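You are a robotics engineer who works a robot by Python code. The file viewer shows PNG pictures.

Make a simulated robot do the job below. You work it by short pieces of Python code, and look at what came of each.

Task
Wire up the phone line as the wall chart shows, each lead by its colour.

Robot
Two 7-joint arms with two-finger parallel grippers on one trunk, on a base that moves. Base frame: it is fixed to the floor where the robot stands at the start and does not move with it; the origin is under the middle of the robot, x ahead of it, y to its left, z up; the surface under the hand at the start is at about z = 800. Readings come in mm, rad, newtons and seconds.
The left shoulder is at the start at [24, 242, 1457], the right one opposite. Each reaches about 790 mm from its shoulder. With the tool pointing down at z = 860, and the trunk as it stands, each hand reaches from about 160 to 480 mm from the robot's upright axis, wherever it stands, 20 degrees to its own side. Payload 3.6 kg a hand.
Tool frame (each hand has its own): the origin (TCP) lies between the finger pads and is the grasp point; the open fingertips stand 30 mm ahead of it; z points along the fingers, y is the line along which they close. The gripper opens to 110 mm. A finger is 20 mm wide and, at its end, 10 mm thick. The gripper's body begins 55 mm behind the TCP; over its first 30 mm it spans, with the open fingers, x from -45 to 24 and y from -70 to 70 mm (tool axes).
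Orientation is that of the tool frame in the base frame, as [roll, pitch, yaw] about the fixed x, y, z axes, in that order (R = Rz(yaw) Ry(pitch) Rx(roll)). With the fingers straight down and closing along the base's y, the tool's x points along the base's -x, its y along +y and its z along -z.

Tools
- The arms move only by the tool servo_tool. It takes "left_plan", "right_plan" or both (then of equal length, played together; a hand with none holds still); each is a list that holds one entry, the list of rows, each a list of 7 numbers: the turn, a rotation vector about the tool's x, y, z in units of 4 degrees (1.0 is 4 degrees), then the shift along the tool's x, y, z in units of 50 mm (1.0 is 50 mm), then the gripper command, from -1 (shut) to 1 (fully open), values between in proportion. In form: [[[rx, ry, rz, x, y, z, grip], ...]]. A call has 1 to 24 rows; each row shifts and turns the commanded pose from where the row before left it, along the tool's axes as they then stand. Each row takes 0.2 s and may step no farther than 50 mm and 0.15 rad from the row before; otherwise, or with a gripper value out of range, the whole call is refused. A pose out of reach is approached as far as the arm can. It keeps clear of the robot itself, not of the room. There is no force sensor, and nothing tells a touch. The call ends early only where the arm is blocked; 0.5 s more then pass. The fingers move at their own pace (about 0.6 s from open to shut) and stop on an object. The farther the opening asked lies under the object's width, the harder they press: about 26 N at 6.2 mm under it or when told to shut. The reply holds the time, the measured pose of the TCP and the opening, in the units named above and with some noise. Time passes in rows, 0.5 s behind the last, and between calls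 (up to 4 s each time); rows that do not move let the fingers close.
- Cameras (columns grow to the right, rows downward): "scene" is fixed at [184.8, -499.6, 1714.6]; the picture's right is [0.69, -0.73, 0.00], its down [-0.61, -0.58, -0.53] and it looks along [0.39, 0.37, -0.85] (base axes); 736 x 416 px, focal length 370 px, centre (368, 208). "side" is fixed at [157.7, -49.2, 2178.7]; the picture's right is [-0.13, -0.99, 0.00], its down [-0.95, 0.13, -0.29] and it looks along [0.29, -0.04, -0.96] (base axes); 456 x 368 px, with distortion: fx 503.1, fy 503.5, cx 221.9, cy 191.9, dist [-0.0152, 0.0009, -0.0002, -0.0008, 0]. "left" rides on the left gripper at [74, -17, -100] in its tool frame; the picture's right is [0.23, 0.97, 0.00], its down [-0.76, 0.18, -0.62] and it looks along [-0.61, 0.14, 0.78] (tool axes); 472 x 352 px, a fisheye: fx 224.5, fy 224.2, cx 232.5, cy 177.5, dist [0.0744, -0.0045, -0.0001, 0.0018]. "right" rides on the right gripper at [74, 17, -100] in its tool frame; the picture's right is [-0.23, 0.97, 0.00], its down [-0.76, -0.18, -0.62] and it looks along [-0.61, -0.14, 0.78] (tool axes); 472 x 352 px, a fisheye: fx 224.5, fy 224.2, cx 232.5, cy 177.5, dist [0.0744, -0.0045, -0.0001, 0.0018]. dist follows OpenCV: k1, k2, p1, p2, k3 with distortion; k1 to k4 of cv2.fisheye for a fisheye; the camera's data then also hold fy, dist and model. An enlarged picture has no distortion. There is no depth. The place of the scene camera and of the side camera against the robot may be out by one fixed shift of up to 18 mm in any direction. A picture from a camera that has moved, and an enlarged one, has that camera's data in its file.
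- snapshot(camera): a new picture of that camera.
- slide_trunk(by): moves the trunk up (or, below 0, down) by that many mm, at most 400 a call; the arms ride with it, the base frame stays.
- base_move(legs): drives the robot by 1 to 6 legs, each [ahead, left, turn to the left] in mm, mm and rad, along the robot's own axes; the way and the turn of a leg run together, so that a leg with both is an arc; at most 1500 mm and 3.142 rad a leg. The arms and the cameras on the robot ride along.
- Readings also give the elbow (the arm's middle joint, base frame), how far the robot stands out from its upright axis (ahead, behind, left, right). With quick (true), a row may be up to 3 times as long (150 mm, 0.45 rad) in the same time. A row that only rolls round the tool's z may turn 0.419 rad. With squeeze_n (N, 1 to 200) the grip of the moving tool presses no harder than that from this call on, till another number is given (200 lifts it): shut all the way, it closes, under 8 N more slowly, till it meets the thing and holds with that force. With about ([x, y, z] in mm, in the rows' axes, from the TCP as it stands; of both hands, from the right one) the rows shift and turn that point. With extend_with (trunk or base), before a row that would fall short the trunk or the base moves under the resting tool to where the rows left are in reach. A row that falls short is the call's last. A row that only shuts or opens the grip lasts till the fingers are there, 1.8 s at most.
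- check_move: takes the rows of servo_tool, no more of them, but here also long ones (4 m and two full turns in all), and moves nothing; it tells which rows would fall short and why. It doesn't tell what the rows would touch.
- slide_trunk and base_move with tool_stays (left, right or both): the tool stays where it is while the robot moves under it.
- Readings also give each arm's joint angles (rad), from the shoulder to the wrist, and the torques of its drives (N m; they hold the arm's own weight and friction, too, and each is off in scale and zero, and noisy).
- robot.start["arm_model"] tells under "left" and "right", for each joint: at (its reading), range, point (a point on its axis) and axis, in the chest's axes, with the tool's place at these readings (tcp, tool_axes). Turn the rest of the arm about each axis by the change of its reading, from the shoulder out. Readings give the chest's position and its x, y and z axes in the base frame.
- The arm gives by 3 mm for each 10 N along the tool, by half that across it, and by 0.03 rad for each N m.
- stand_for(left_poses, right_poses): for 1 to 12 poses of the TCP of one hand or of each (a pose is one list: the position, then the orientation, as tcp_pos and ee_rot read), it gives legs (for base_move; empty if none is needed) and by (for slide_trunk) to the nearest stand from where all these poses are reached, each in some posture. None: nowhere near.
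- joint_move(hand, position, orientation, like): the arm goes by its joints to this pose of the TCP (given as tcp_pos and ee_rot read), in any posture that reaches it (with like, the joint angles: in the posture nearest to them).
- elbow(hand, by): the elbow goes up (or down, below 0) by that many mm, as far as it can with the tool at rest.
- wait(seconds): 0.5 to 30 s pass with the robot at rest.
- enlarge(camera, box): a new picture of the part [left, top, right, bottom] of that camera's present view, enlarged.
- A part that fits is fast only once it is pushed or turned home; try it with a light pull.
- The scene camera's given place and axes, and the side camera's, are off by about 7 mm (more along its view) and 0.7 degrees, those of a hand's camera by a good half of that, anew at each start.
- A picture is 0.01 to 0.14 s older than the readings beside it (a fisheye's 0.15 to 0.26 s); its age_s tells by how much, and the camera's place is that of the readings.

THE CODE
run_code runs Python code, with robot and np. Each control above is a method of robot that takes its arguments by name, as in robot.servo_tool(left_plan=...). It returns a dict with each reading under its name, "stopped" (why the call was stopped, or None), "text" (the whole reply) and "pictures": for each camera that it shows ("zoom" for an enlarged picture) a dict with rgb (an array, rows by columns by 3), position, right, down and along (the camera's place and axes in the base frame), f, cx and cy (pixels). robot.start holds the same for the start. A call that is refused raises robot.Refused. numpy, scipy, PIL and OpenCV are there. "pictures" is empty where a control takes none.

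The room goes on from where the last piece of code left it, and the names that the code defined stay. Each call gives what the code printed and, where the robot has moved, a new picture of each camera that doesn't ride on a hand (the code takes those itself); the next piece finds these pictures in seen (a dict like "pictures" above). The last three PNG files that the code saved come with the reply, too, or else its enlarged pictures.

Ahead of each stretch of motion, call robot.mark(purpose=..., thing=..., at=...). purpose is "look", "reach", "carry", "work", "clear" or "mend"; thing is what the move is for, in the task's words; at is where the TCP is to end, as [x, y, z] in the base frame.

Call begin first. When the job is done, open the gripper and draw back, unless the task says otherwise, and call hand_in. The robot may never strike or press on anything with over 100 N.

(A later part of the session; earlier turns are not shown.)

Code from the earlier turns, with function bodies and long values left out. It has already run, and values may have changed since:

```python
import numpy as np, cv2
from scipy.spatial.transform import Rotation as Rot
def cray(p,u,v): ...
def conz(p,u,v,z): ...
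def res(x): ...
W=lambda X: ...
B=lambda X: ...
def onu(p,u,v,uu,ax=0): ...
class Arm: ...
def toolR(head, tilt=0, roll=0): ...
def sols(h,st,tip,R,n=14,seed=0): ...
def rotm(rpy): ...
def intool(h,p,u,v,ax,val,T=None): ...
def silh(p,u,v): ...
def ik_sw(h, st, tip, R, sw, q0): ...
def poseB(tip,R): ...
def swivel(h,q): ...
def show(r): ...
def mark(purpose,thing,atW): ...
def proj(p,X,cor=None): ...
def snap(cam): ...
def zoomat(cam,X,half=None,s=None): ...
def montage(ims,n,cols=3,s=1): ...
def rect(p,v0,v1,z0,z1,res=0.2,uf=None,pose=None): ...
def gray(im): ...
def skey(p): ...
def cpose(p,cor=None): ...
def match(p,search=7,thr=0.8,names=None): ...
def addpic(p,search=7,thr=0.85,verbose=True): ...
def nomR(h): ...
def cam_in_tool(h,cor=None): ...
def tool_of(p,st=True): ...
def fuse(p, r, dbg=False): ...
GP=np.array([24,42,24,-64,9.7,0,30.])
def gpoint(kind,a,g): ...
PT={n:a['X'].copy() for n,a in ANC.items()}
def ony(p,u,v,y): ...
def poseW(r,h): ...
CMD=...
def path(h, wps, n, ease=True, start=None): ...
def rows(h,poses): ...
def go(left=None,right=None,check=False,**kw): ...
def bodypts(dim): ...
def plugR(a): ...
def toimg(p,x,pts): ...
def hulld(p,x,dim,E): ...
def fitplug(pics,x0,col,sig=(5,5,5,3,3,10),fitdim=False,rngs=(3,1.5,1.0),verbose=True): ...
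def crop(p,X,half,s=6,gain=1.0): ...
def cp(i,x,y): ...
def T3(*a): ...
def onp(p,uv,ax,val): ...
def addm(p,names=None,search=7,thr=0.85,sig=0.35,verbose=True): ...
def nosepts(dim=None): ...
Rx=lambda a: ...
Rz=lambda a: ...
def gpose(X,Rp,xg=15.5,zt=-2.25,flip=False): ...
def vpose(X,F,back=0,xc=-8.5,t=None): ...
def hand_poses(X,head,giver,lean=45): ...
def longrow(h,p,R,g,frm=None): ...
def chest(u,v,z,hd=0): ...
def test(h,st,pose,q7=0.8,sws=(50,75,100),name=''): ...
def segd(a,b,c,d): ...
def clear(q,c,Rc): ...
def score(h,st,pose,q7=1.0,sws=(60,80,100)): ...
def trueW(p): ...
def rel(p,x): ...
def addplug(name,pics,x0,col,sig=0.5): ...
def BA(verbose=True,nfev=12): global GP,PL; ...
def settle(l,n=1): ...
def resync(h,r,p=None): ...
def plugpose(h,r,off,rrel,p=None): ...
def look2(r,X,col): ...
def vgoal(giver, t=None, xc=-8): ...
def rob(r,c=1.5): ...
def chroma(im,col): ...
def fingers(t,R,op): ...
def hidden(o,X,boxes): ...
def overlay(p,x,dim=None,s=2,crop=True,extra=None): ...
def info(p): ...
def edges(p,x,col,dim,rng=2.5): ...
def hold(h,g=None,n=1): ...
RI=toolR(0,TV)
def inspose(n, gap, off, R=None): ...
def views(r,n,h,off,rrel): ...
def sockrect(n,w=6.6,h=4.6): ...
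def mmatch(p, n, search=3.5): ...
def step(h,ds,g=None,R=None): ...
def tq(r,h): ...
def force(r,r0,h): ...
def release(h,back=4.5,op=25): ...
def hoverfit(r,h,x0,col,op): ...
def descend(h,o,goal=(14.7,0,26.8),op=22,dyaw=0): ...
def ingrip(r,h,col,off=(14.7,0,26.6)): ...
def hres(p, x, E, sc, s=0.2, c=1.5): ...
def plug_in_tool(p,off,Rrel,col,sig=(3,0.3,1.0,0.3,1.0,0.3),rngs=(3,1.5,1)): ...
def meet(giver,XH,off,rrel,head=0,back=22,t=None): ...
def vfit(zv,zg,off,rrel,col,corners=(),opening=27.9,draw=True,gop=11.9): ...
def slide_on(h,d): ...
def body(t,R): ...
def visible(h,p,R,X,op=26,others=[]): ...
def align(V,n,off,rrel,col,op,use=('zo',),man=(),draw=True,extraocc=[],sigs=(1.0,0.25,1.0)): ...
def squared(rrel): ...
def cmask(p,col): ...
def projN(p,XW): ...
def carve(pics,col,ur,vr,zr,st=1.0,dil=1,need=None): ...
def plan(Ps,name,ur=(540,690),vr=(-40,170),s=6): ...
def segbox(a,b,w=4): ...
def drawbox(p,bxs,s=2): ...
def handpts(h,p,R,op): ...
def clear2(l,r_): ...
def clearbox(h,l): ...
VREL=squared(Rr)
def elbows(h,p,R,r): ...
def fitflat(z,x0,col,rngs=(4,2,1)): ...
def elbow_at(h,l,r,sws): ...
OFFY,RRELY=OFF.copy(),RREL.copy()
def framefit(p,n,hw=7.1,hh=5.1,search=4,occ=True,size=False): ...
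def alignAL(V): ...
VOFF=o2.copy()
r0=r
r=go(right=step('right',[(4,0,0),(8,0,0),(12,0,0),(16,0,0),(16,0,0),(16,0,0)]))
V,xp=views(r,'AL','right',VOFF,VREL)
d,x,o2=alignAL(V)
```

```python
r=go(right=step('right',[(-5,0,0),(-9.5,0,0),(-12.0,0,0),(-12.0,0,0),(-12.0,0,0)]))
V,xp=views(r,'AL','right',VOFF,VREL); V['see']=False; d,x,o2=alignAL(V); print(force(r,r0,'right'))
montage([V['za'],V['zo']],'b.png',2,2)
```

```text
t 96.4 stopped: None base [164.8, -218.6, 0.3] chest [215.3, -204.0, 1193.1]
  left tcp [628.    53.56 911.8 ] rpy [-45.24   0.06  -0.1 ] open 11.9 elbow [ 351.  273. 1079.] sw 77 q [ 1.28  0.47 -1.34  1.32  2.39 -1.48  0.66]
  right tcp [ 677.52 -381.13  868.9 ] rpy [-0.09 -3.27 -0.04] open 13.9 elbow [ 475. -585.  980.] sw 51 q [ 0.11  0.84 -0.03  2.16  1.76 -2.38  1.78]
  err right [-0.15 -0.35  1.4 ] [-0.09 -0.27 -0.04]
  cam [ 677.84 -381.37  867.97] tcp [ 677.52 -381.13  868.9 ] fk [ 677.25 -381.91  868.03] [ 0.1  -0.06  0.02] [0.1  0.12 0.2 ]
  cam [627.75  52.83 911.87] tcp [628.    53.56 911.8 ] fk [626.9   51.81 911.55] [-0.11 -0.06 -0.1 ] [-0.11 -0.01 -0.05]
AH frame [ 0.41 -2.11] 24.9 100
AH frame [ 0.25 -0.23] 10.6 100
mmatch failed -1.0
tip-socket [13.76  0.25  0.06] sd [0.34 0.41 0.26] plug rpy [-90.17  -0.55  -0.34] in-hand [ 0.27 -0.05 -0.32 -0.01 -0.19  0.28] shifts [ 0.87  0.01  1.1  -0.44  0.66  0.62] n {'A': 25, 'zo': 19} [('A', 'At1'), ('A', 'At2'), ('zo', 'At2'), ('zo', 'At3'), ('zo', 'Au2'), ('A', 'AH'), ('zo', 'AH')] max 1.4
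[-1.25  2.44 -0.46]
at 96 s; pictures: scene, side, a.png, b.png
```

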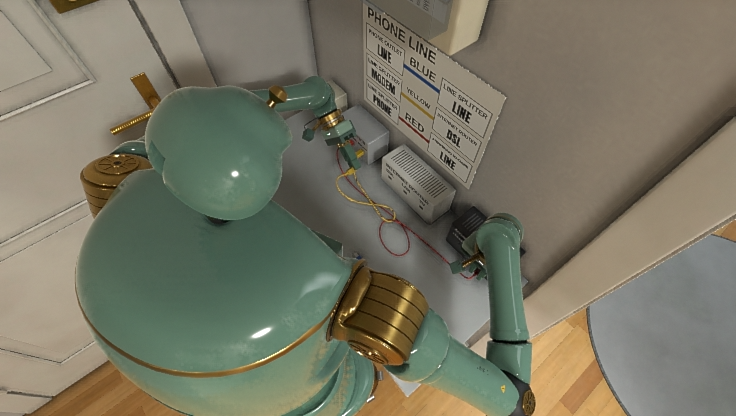

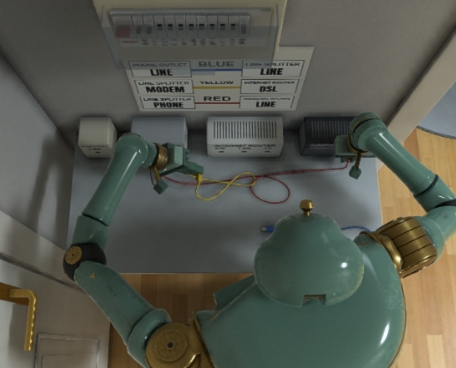

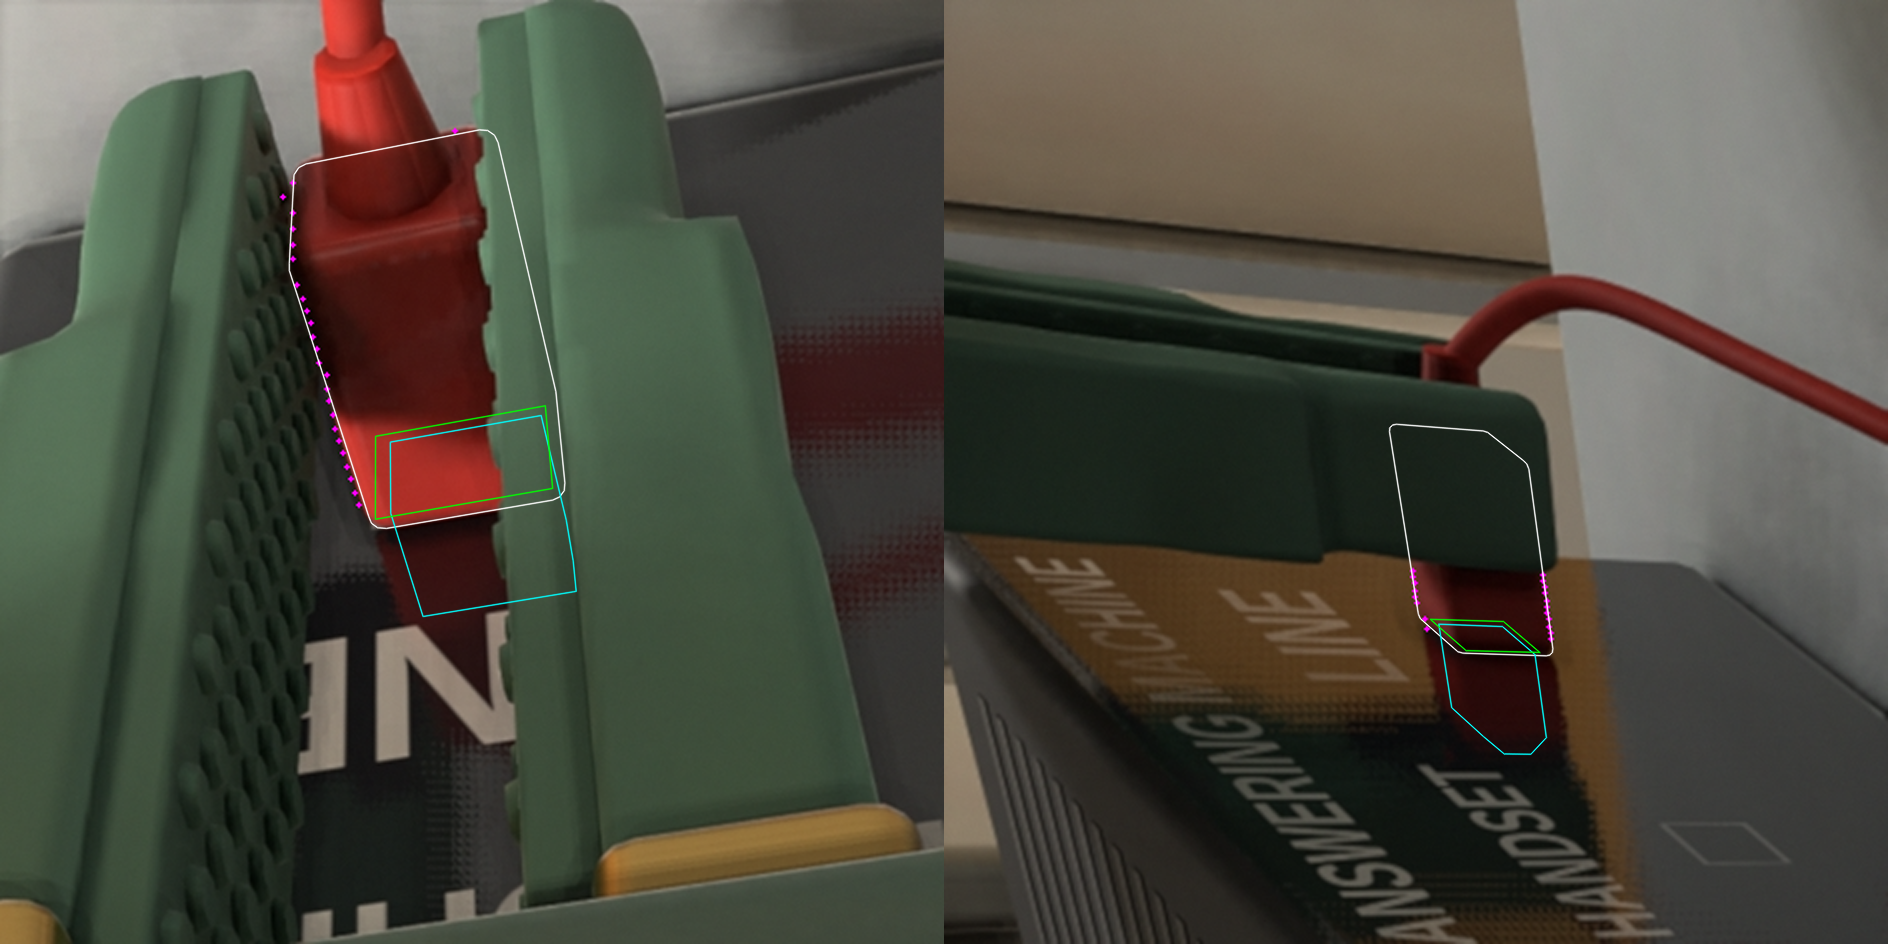

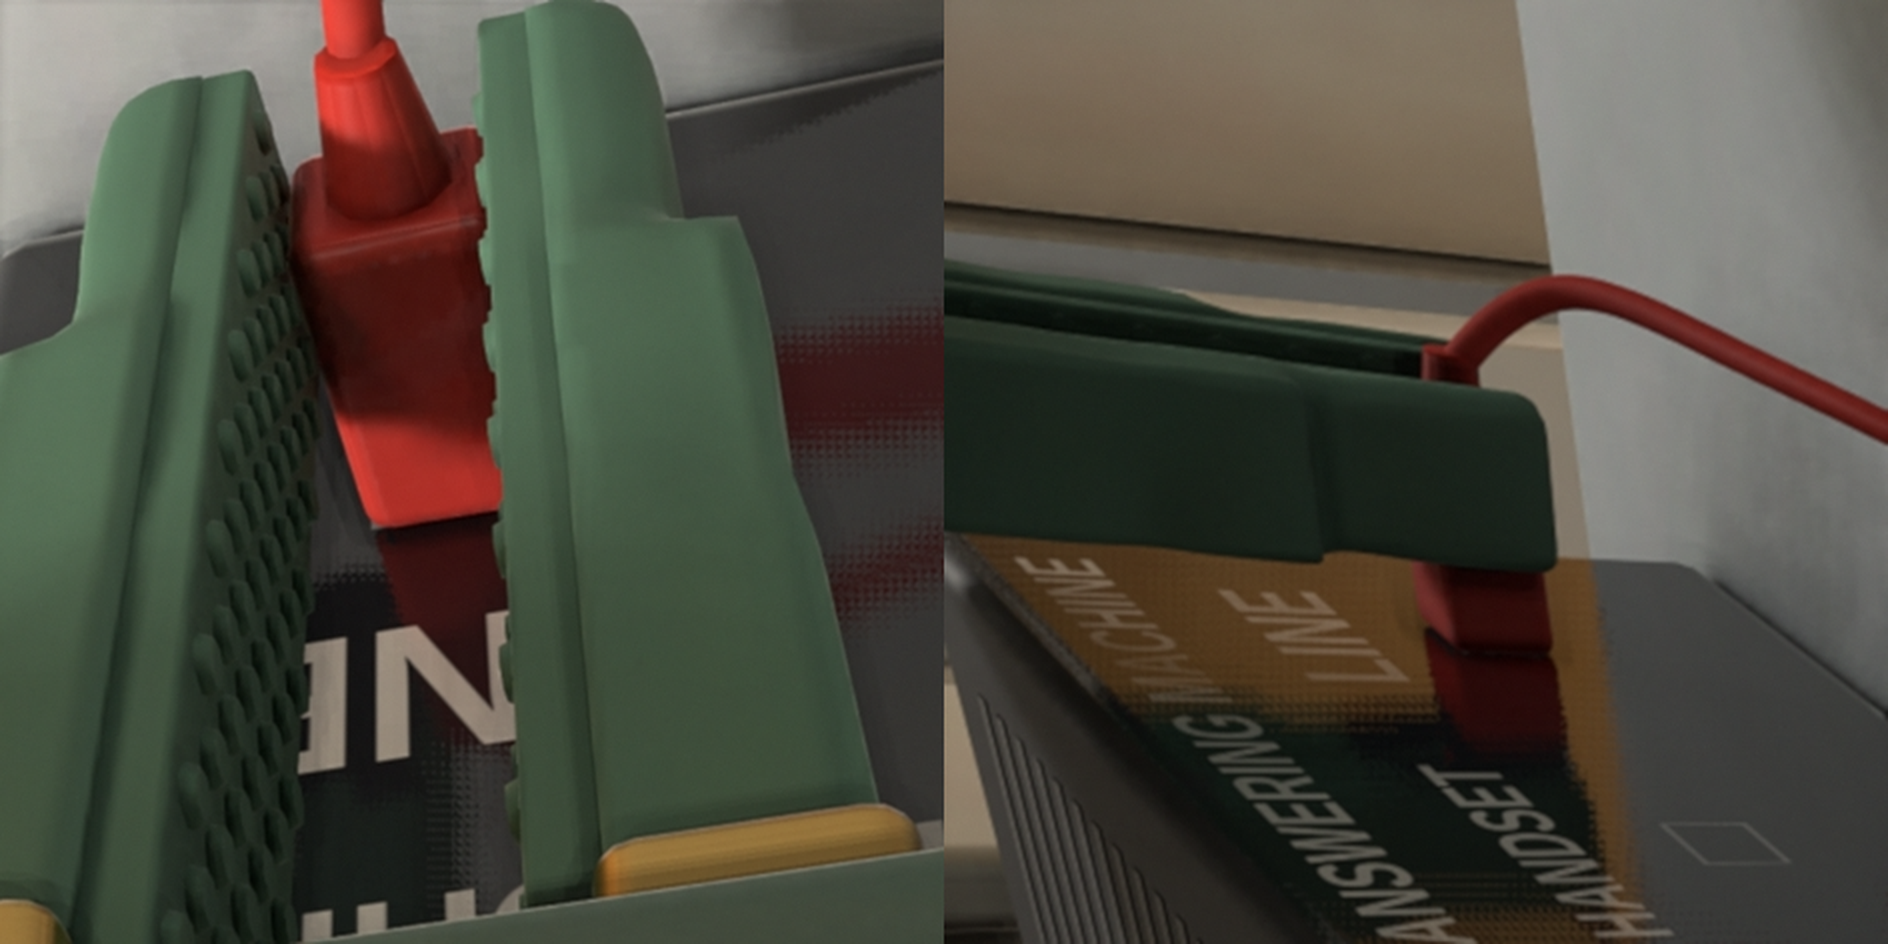

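```python
r=go(right=step('right',[(-1.3,0,0),(-1.3,0,0),(-1.3,0,0)]))
V,xp=views(r,'AL','right',VOFF,VREL); V['see']=False; d,x,o2=alignAL(V); print(force(r,r0,'right'))
montage([V['za'],V['zo']],'a.png',2,2)
```

```text
t 97.1 stopped: None base [164.7, -218.6, 0.3] chest [217.3, -203.3, 1194.4]
  left tcp [628.37  53.81 911.3 ] rpy [-45.35   0.17  -0.1 ] open 11.9 elbow [ 351.  273. 1079.] sw 77 q [ 1.28  0.47 -1.34  1.32  2.39 -1.48  0.66]
  right tcp [ 677.32 -381.16  868.8 ] rpy [-0.09 -3.32 -0.04] open 13.9 elbow [ 476. -587.  983.] sw 51 q [ 0.11  0.84 -0.03  2.16  1.75 -2.38  1.78]
  err right [ 0.95 -0.38  1.3 ] [-0.09 -0.32 -0.04]
  cam [ 677.18 -381.94  869.21] tcp [ 677.32 -381.16  868.8 ] fk [ 678.83 -381.6   869.92] [ 0.02 -0.06 -0.13] [-0.04 -0.07 -0.04]
  cam [628.14  52.97 911.32] tcp [628.37  53.81 911.3 ] fk [628.24  52.88 912.35] [-0.19  0.01 -0.1 ] [-0.04 -0.01 -0.15]
AH frame [ 0.39 -1.43] 25.3 100
AH frame [ 1.66 -0.11] 11.1 100
mmatch failed -1.0
tip-socket [13.43  0.03 -0.07] sd [0.28 0.4  0.26] plug rpy [-90.11  -0.6   -0.2 ] in-hand [ 0.25 -0.07  0.    0.01 -0.2   0.29] shifts [ 1.14  0.26  0.02 -0.83  0.27  0.86] n {'A': 26, 'zo': 18} [('A', 'At1'), ('A', 'At2'), ('zo', 'At2'), ('zo', 'At3'), ('zo', 'Au2'), ('A', 'AH'), ('zo', 'AH')] max 1.4
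[-4.01  2.07 -0.7 ]
at 97 s; pictures: scene, side, a.png
```

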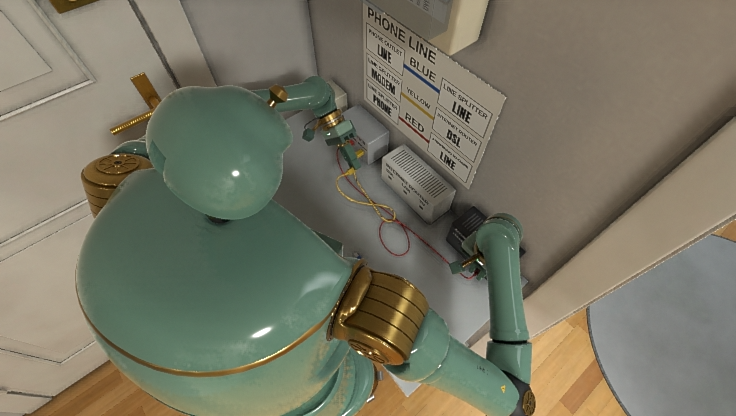

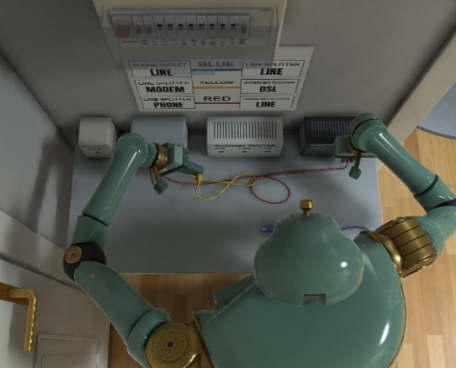

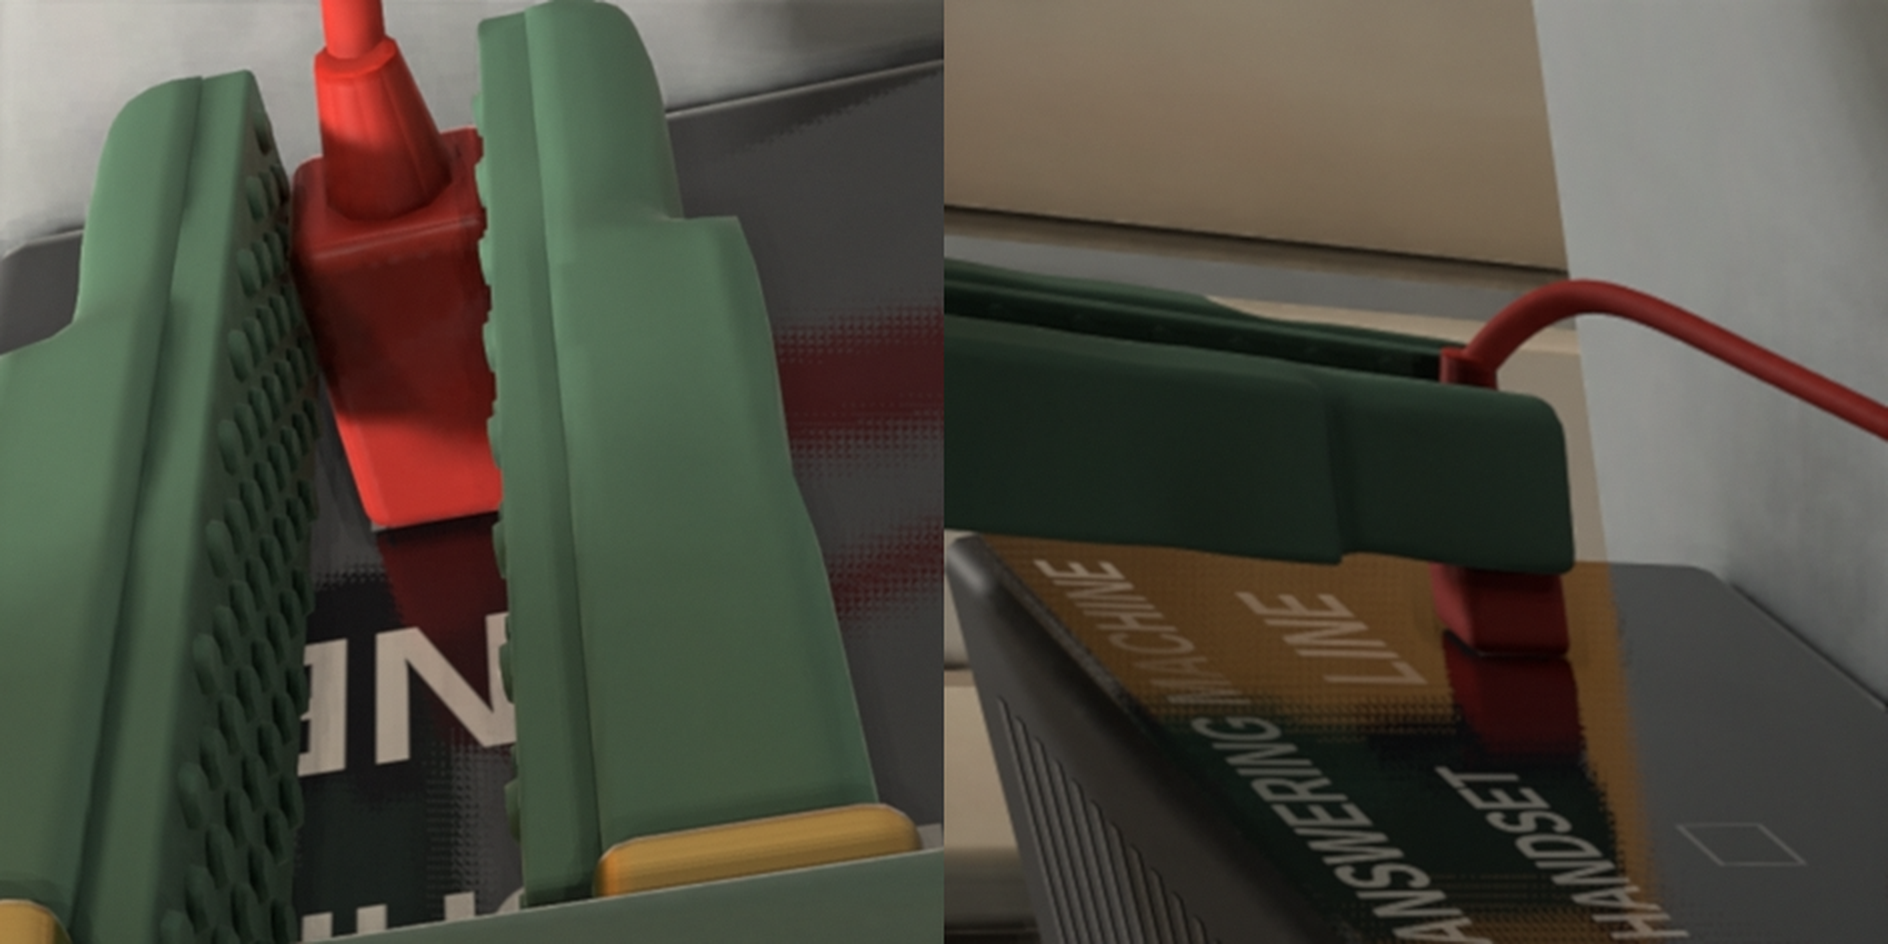

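```python
rel_=release('right',back=3.6); p1=rel_[-1][0]; R1=rel_[-1][1]; up=p1-R1[:,2]*38+[-4,0,0]
mark('clear','red lead plug in answering machine LINE',up)
r=go(right=rel_+[(p1-R1[:,2]*16,R1,25),(up,R1,25)])
OFF,RREL,im=ingrip(r,'left','Y',OFFY); print(OFF)
OFF=np.array([OFF[0]-(OFFY[2]-OFF[2])*0.45,0,OFFY[2]]); print(OFF)
X,Rp=plugpose('left',r,OFF,RREL); print(X)
GY,VpY,xcY=meet('left',X,OFF,RREL,t=12); print(xcY)
far=VpY[0]-VpY[1][:,2]*45
rp=settle(path('right',[(np.array([622,-260,935.]),Rx(14)@toolR(0,6),26),(far,VpY[1],27.5),(VpY[0],VpY[1],27.5)],15),2)
print(clear2(hold('left',n=len(rp)),rp),clearbox('right',rp)); montage([im],'a.png')
go(right=rp,check=True);
```

```text
t 98.9 stopped: None base [164.6, -218.6, 0.3] chest [214.2, -202.6, 1193.4]
  left tcp [627.71  53.52 911.7 ] rpy [-45.35   0.06  -0.1 ] open 11.9 elbow [ 350.  272. 1078.] sw 77 q [ 1.28  0.47 -1.34  1.32  2.39 -1.48  0.66]
  right tcp [ 674.29 -383.39  904.8 ] rpy [ 0.03 -3.04  0.19] open 24.8 elbow [ 497. -604. 1013.] sw 57 q [ 0.16  0.98 -0.04  2.22  1.92 -2.39  1.9 ]
  err right [ 0.32 -2.61 -0.65] [ 0.03 -0.04  0.19]
in tool [15.87  0.   26.94] rot [ 0.1  -0.15 -0.03] n 52 med 0.21
[15.87  0.   26.94]
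[15.75  0.   27.2 ]
[611.9   34.19 892.6 ]
-7.850445245188247
[347. 326. 305. 281. 252. 221. 190. 159. 130. 103.  81.  60.  43.  18.   7.   7.   7.] [ 24.6  37.8  49.9  60.2  68.   75.8  81.9  87.7  93.2  97.7 101.  102.7 102.1  95.8  92.4  92.4  92.4]
every row is in reach
at 99 s; pictures: scene, side, a.png
```

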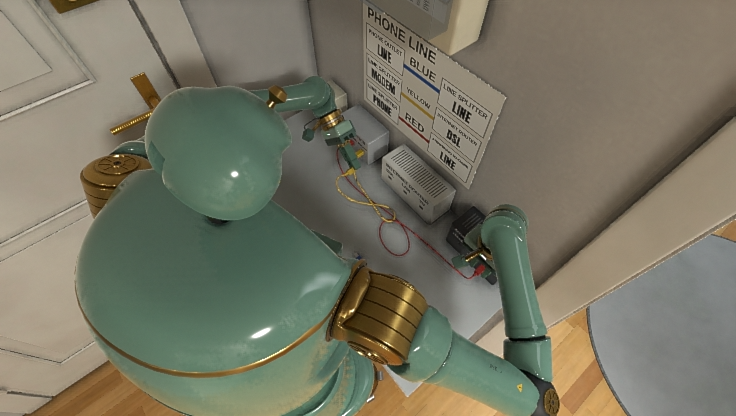

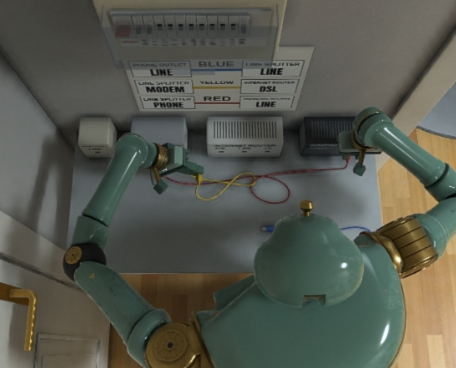

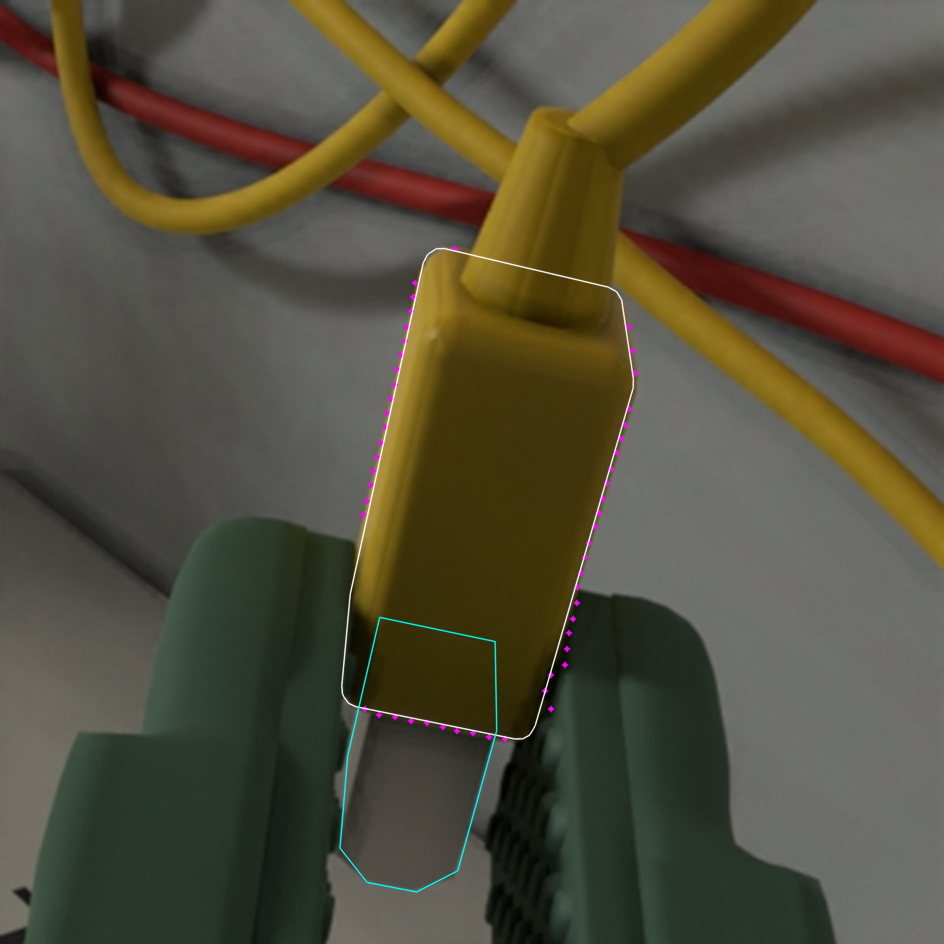

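```python
mark('reach','yellow lead far plug (from the left hand)',VpY[0]+VpY[1][:,2]*22)
r=go(right=rp)
X,Rp=plugpose('left',r,OFF,RREL); zl,zr=look2(r,X,'Y'); xc=xcY
o,Rr=vfit(zr,zl,OFF,RREL,'Y',opening=r['right_opening']); og,Rg_=vgoal('left',xc=xc,t=12); print(o,og,o-og,Rot.from_matrix(Rr@Rg_.T).as_rotvec(degrees=True))
```

```text
t 102.7 stopped: None base [164.6, -218.6, 0.3] chest [214.0, -203.0, 1194.3]
  left tcp [627.47  53.79 911.7 ] rpy [-45.35   0.06  -0.1 ] open 11.9 elbow [ 349.  270. 1077.] sw 77 q [ 1.28  0.47 -1.34  1.32  2.39 -1.48  0.66]
  right tcp [594.82   4.35 925.3 ] rpy [45.76 -8.31 -8.58] open 27.3 elbow [ 465. -351.  899.] sw 19 q [ 0.42  0.11 -0.62  2.1   0.89 -1.73  1.86]
  err right [0.33 1.97 0.88] [ 0.14  0.13 -0.01]
  cam [627.3   53.01 911.71] tcp [627.47  53.79 911.7 ] fk [625.98  53.04 912.68] [-0.19 -0.04 -0.08] [-0.08 -0.09 -0.03]
  cam [594.21   3.55 926.37] tcp [594.82   4.35 925.3 ] fk [593.74   3.22 926.3 ] [-0.06  0.02  0.09] [-0.08  0.07 -0.02]
shift [-1.87 -0.04  1.51  0.05 -0.34  0.4 ] n 44 med 0.43 []
[-5.93 -1.65 46.37] [-7.68  0.   25.63] [ 1.75 -1.65 20.74] [ 0.27  0.14 -0.8 ]
at 103 s; pictures: scene, side, a.png
```

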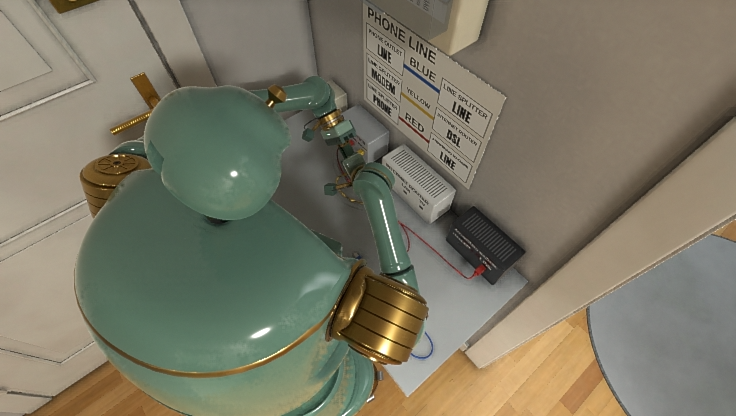

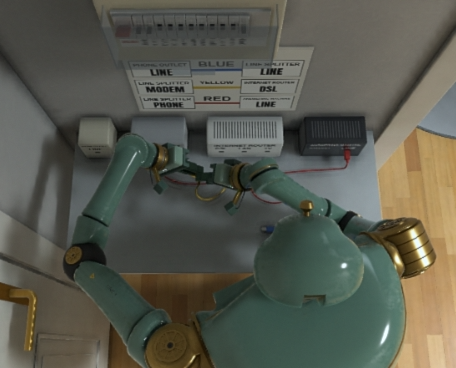

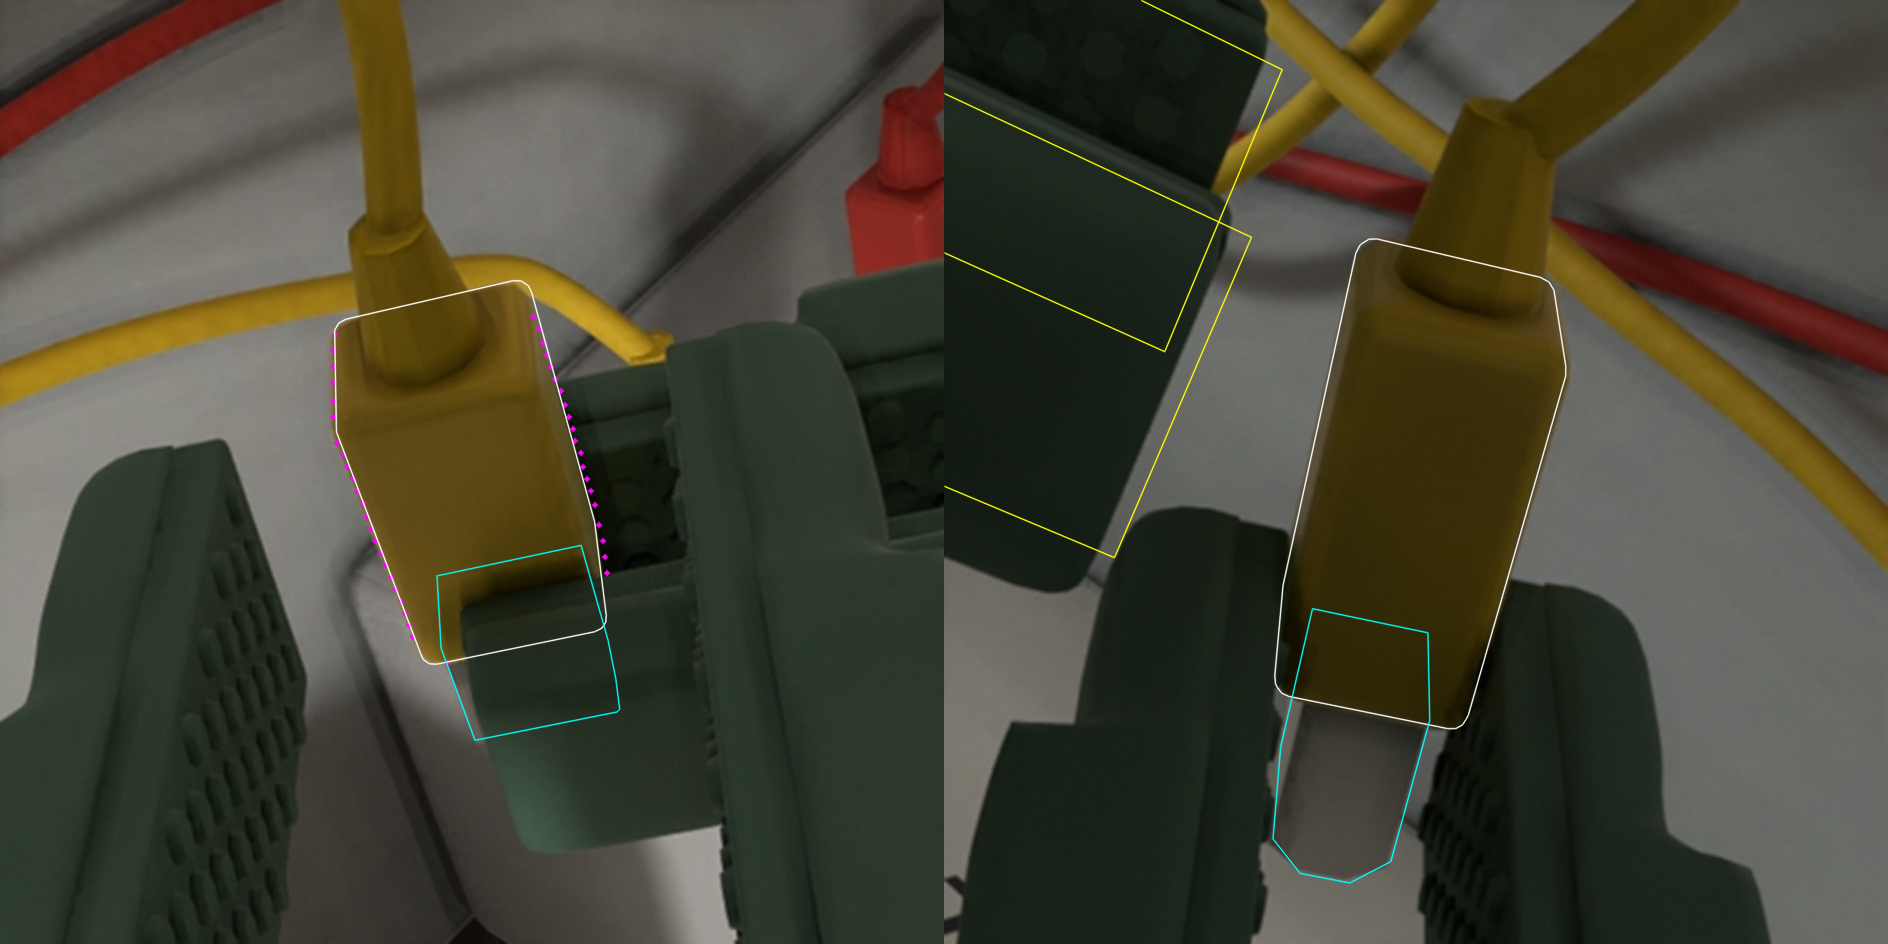

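```python
def corners_for(zv,zg,pts,opening):
    tv,Rv=trueW(zv); out=[]
    pr={a:proj(zg,B(tv+Rv@gpoint('tip',(*a,opening),GP))) for a in((1,1),(1,-1))}
    ks=sorted(pr,key=lambda a:pr[a][1]); ps=sorted(pts,key=lambda q:q[1])
    return [(a,((q[0]-944)/2,q[1]/2)) for a,q in zip(ks,ps)]
cs_=corners_for(zr,zl,[(1268,40),(1233,209)],r['right_opening'])
o,Rr=vfit(zr,zl,OFF,RREL,'Y',corners=cs_,opening=r['right_opening']); print(o,o-og)
d=o-og
r=go(right=slide_on('right',d))
X,Rp=plugpose('left',r,OFF,RREL); zl,zr=look2(r,X,'Y')
o,Rr=vfit(zr,zl,OFF,RREL,'Y',opening=r['right_opening']); print(o,og,o-og,Rot.from_matrix(Rr@Rg_.T).as_rotvec(degrees=True))
```

```text
shift [-0.53  0.63  0.56  0.06 -0.36  0.42] n 42 med 0.51 [-0.24  1.18  0.08 -0.77]
[-7.   -1.85 47.77] [ 0.68 -1.85 22.13]
t 103.6 stopped: None base [164.6, -218.6, 0.3] chest [214.0, -203.0, 1194.3]
  left tcp [627.57  53.8  911.7 ] rpy [-45.35   0.06  -0.1 ] open 11.9 elbow [ 349.  270. 1077.] sw 77 q [ 1.28  0.47 -1.34  1.32  2.39 -1.48  0.66]
  right tcp [597.45  16.21 909.1 ] rpy [45.58 -8.25 -8.58] open 24.4 elbow [ 463. -349.  901.] sw 19 q [ 0.43  0.09 -0.65  2.03  0.84 -1.65  1.81]
  err right [-0.98 -0.27  1.4 ] [-0.02  0.21 -0.04]
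  cam [627.29  53.01 911.7 ] tcp [627.57  53.8  911.7 ] fk [625.98  53.02 912.64] [-0.19 -0.04 -0.07] [-0.09 -0.08 -0.02]
  cam [596.47  15.85 909.92] tcp [597.45  16.21 909.1 ] fk [597.03  16.99 910.44] [0.03 0.06 0.02] [ 0.11 -0.15  0.05]
shift [-3.47  1.25 -0.07 -0.01 -0.32  0.39] n 44 med 0.4 []
[-5.96  1.25 27.68] [-7.68  0.   25.63] [1.72 1.25 2.04] [ 0.09  0.08 -0.72]
at 104 s; pictures: scene, side, a.png
```

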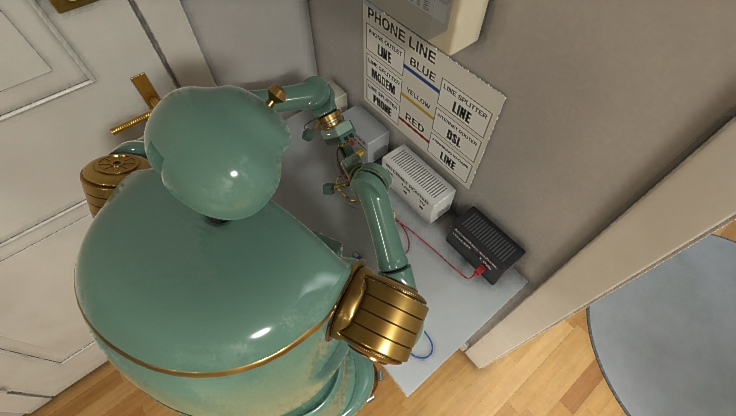

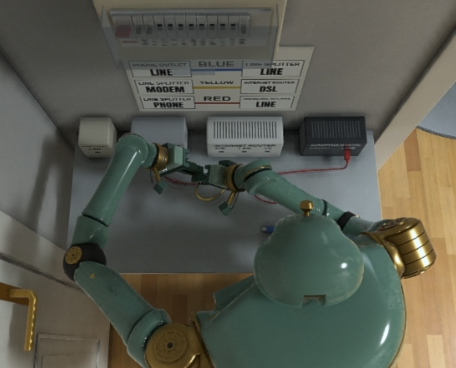

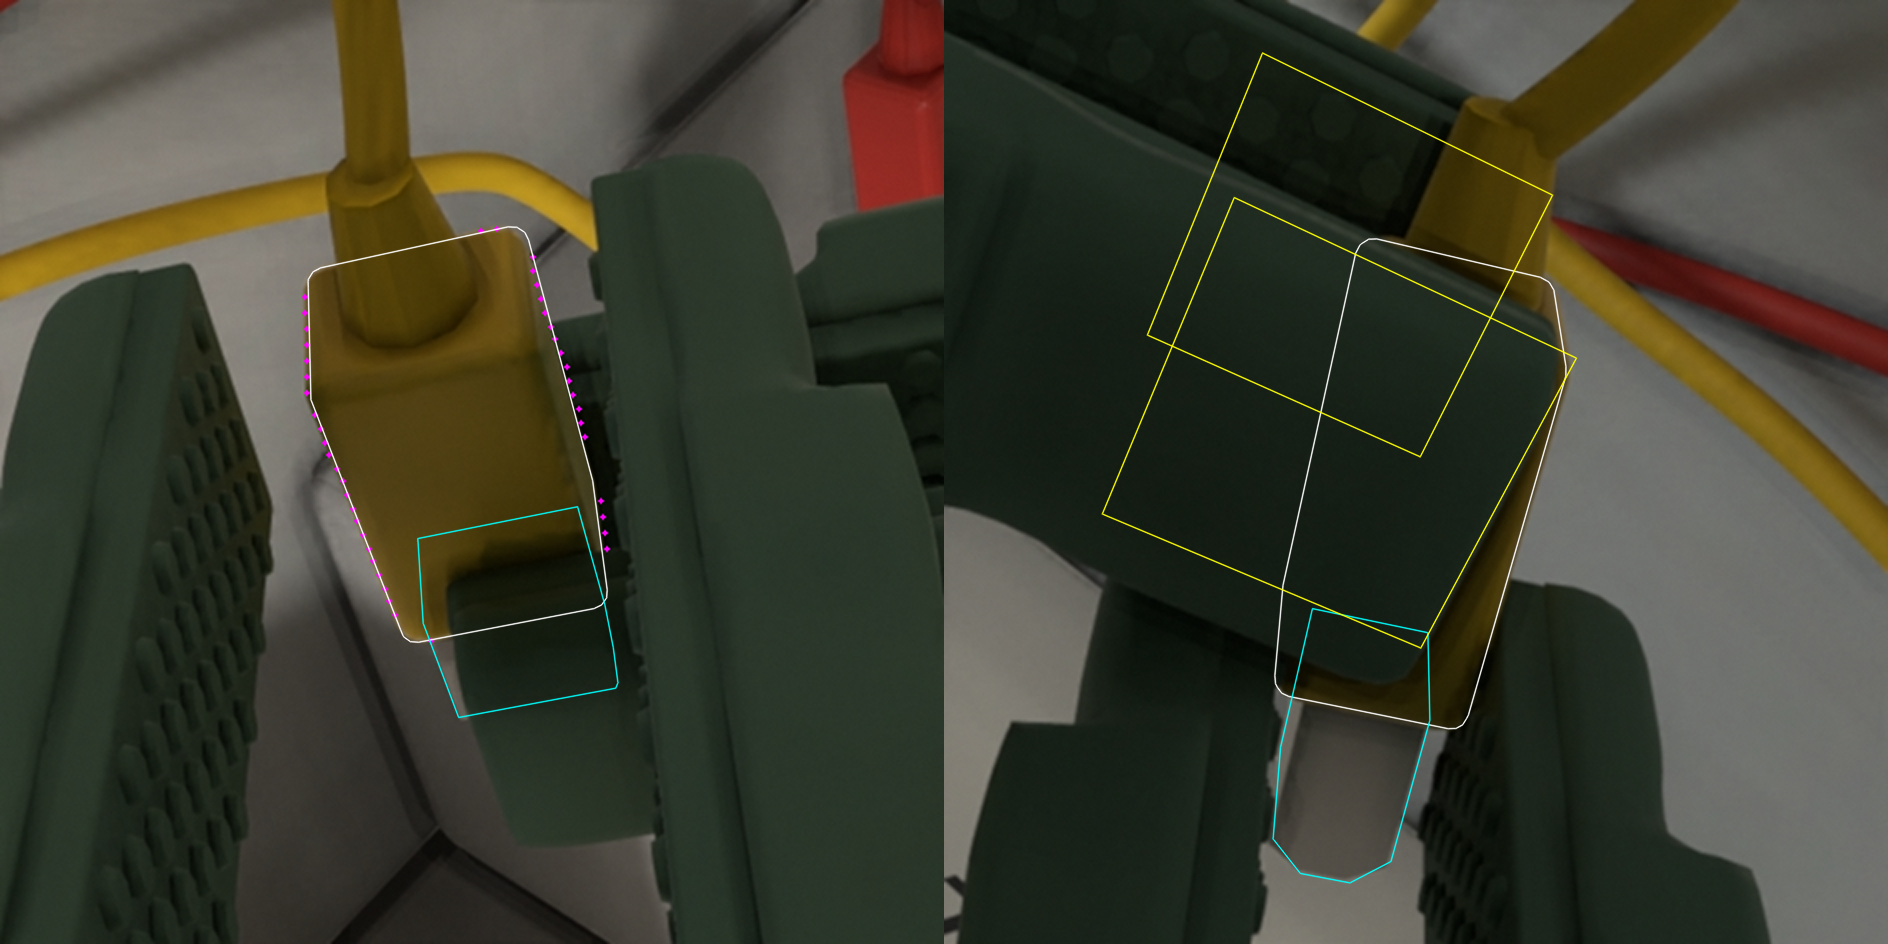

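```python
c1=corners_for(zr,zl,[(1530,160),(1556,326)],r['right_opening'])[1:]
o,Rr=vfit(zr,zl,OFF,RREL,'Y',corners=c1,opening=r['right_opening']); d=o-og; print(o,d)
assert np.abs(d).max()<5
p,R,_=CMD['right']; p1=p+R@[d[0]*0.8,d[1],d[2]]
r=go(right=[(p1,R,24),(p1,R,24),(p1,R,0)])
X,Rp=plugpose('left',r,OFF,RREL); zl,zr=look2(r,X,'Y')
o,Rr=vfit(zr,zl,OFF,RREL,'Y',opening=r['right_opening']); print(o,og,o-og,Rot.from_matrix(Rr@Rg_.T).as_rotvec(degrees=True))
```

```text
shift [-1.97  2.17 -1.37  0.01 -0.35  0.38] n 44 med 0.5 [-0.02  0.29]
[-7.1   0.99 29.52] [0.58 0.99 3.89]
t 104.7 stopped: None base [164.6, -218.6, 0.3] chest [214.0, -203.1, 1194.3]
  left tcp [627.58  53.7  911.9 ] rpy [-45.35   0.06  -0.1 ] open 11.9 elbow [ 349.  270. 1077.] sw 77 q [ 1.28  0.47 -1.34  1.32  2.39 -1.48  0.66]
  right tcp [599.65  20.04 906.2 ] rpy [45.58 -8.25 -8.69] open 14.0 elbow [ 463. -347.  900.] sw 19 q [ 0.43  0.09 -0.65  2.01  0.83 -1.64  1.8 ]
  err right [0.87 0.11 0.55] [-0.02  0.21 -0.15]
  cam [627.28  52.98 911.91] tcp [627.58  53.7  911.9 ] fk [625.73  53.09 912.49] [-0.17 -0.07 -0.09] [ 0.   -0.1  -0.13]
  cam [600.13  20.06 906.85] tcp [599.65  20.04 906.2 ] fk [597.96  19.74 907.46] [-0.   -0.05 -0.06] [ 0.02 -0.01  0.03]
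shift [-0.37  0.32  0.55 -0.01 -0.   -0.02] n 9 med 0.19 []
[-6.74  0.35 21.27] [-7.68  0.   25.63] [ 0.94  0.35 -4.36] [ 0.22 -0.01 -0.33]
at 105 s; pictures: scene, side, a.png
```

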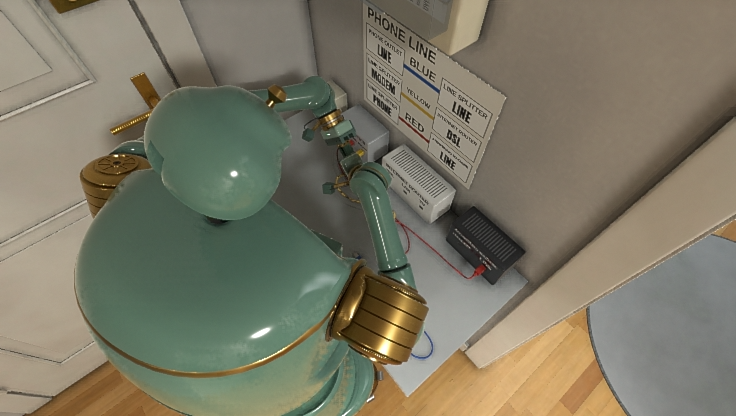

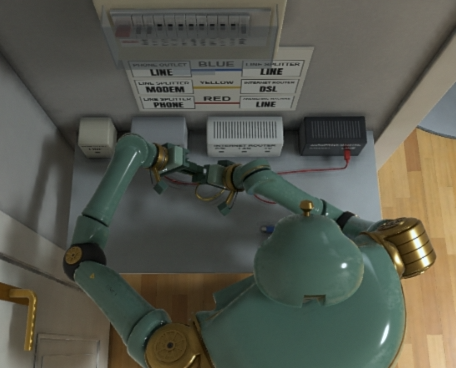

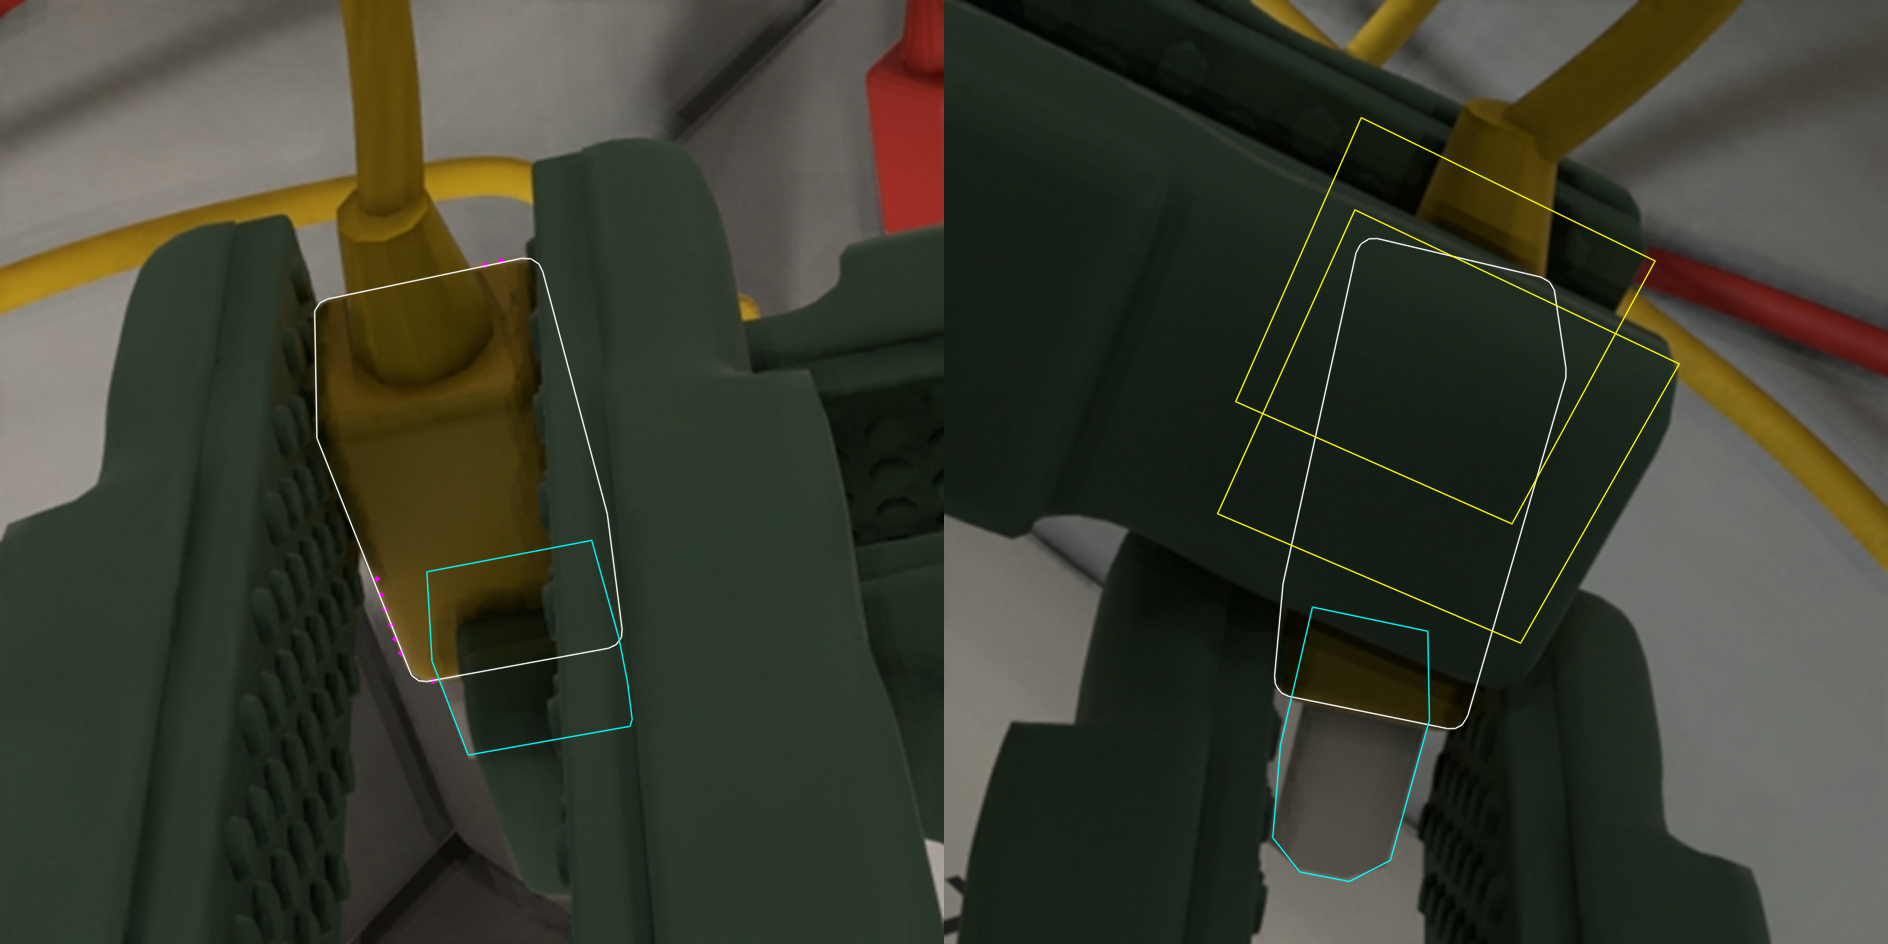

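```python
cs_=corners_for(zr,zl,[(1643,226),(1668,338)],r['right_opening'])
o,Rr=vfit(zr,zl,OFF,RREL,'Y',corners=cs_,opening=r['right_opening'],draw=False); print(o)
VOFF=np.array([o[0],0,o[2]]); VREL=squared(Rr); print(Rot.from_matrix(RI@VREL).as_euler('xyz',degrees=True))
p,R,_=CMD['left']; ret=[(p,R,27),(p-R[:,2]*14,R,27),(p-R[:,2]*34,R,27)]
pD,_=inspose('DSL',9,VOFF); print(pD)
# observing pose for the left hand: as for MODEM, shifted
po=np.array([648,105,950.]); Ro=Rz(10)@Rx(-42)@toolR(0)
print(visible('left',po,Ro,PT['DSL']-[5,0,0],others=fingers(pD,RI,14)+body(pD,RI)))
rp=settle(path('right',[(np.array([622,-12,892.]),Rx(20)@RI,0),(pD,RI,0)],9),2)
lp=path('left',[(po,Ro,26)],6,start=ret[-1]); lp=settle(lp,len(rp)-len(lp))
print(clear2(lp,rp),clearbox('left',lp),clearbox('right',rp))
go(left=ret+lp,right=hold('right',n=3)+rp,check=True);
```

```text
shift [ 1.22  1.   -0.57 -0.03 -0.04 -0.02] n 9 med 0.27 [ 0.02  2.09 -0.58 -1.44]
[-8.04  0.05 22.85]
[-90.    -0.03   0.  ]
[655.75 -26.67 865.92]
(True, array([ -9., -20.]))
[25. 38. 51. 53. 50. 46. 43. 41. 39. 39. 39.] [62.2 58.4 54.2 50.1 47.  45.6 45.6 45.6 45.6 45.6 45.6] [87.3 81.9 76.4 70.1 63.1 54.7 44.6 35.8 31.1 31.1 31.1]
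every row is in reach
at 105 s; pictures: scene, side
```

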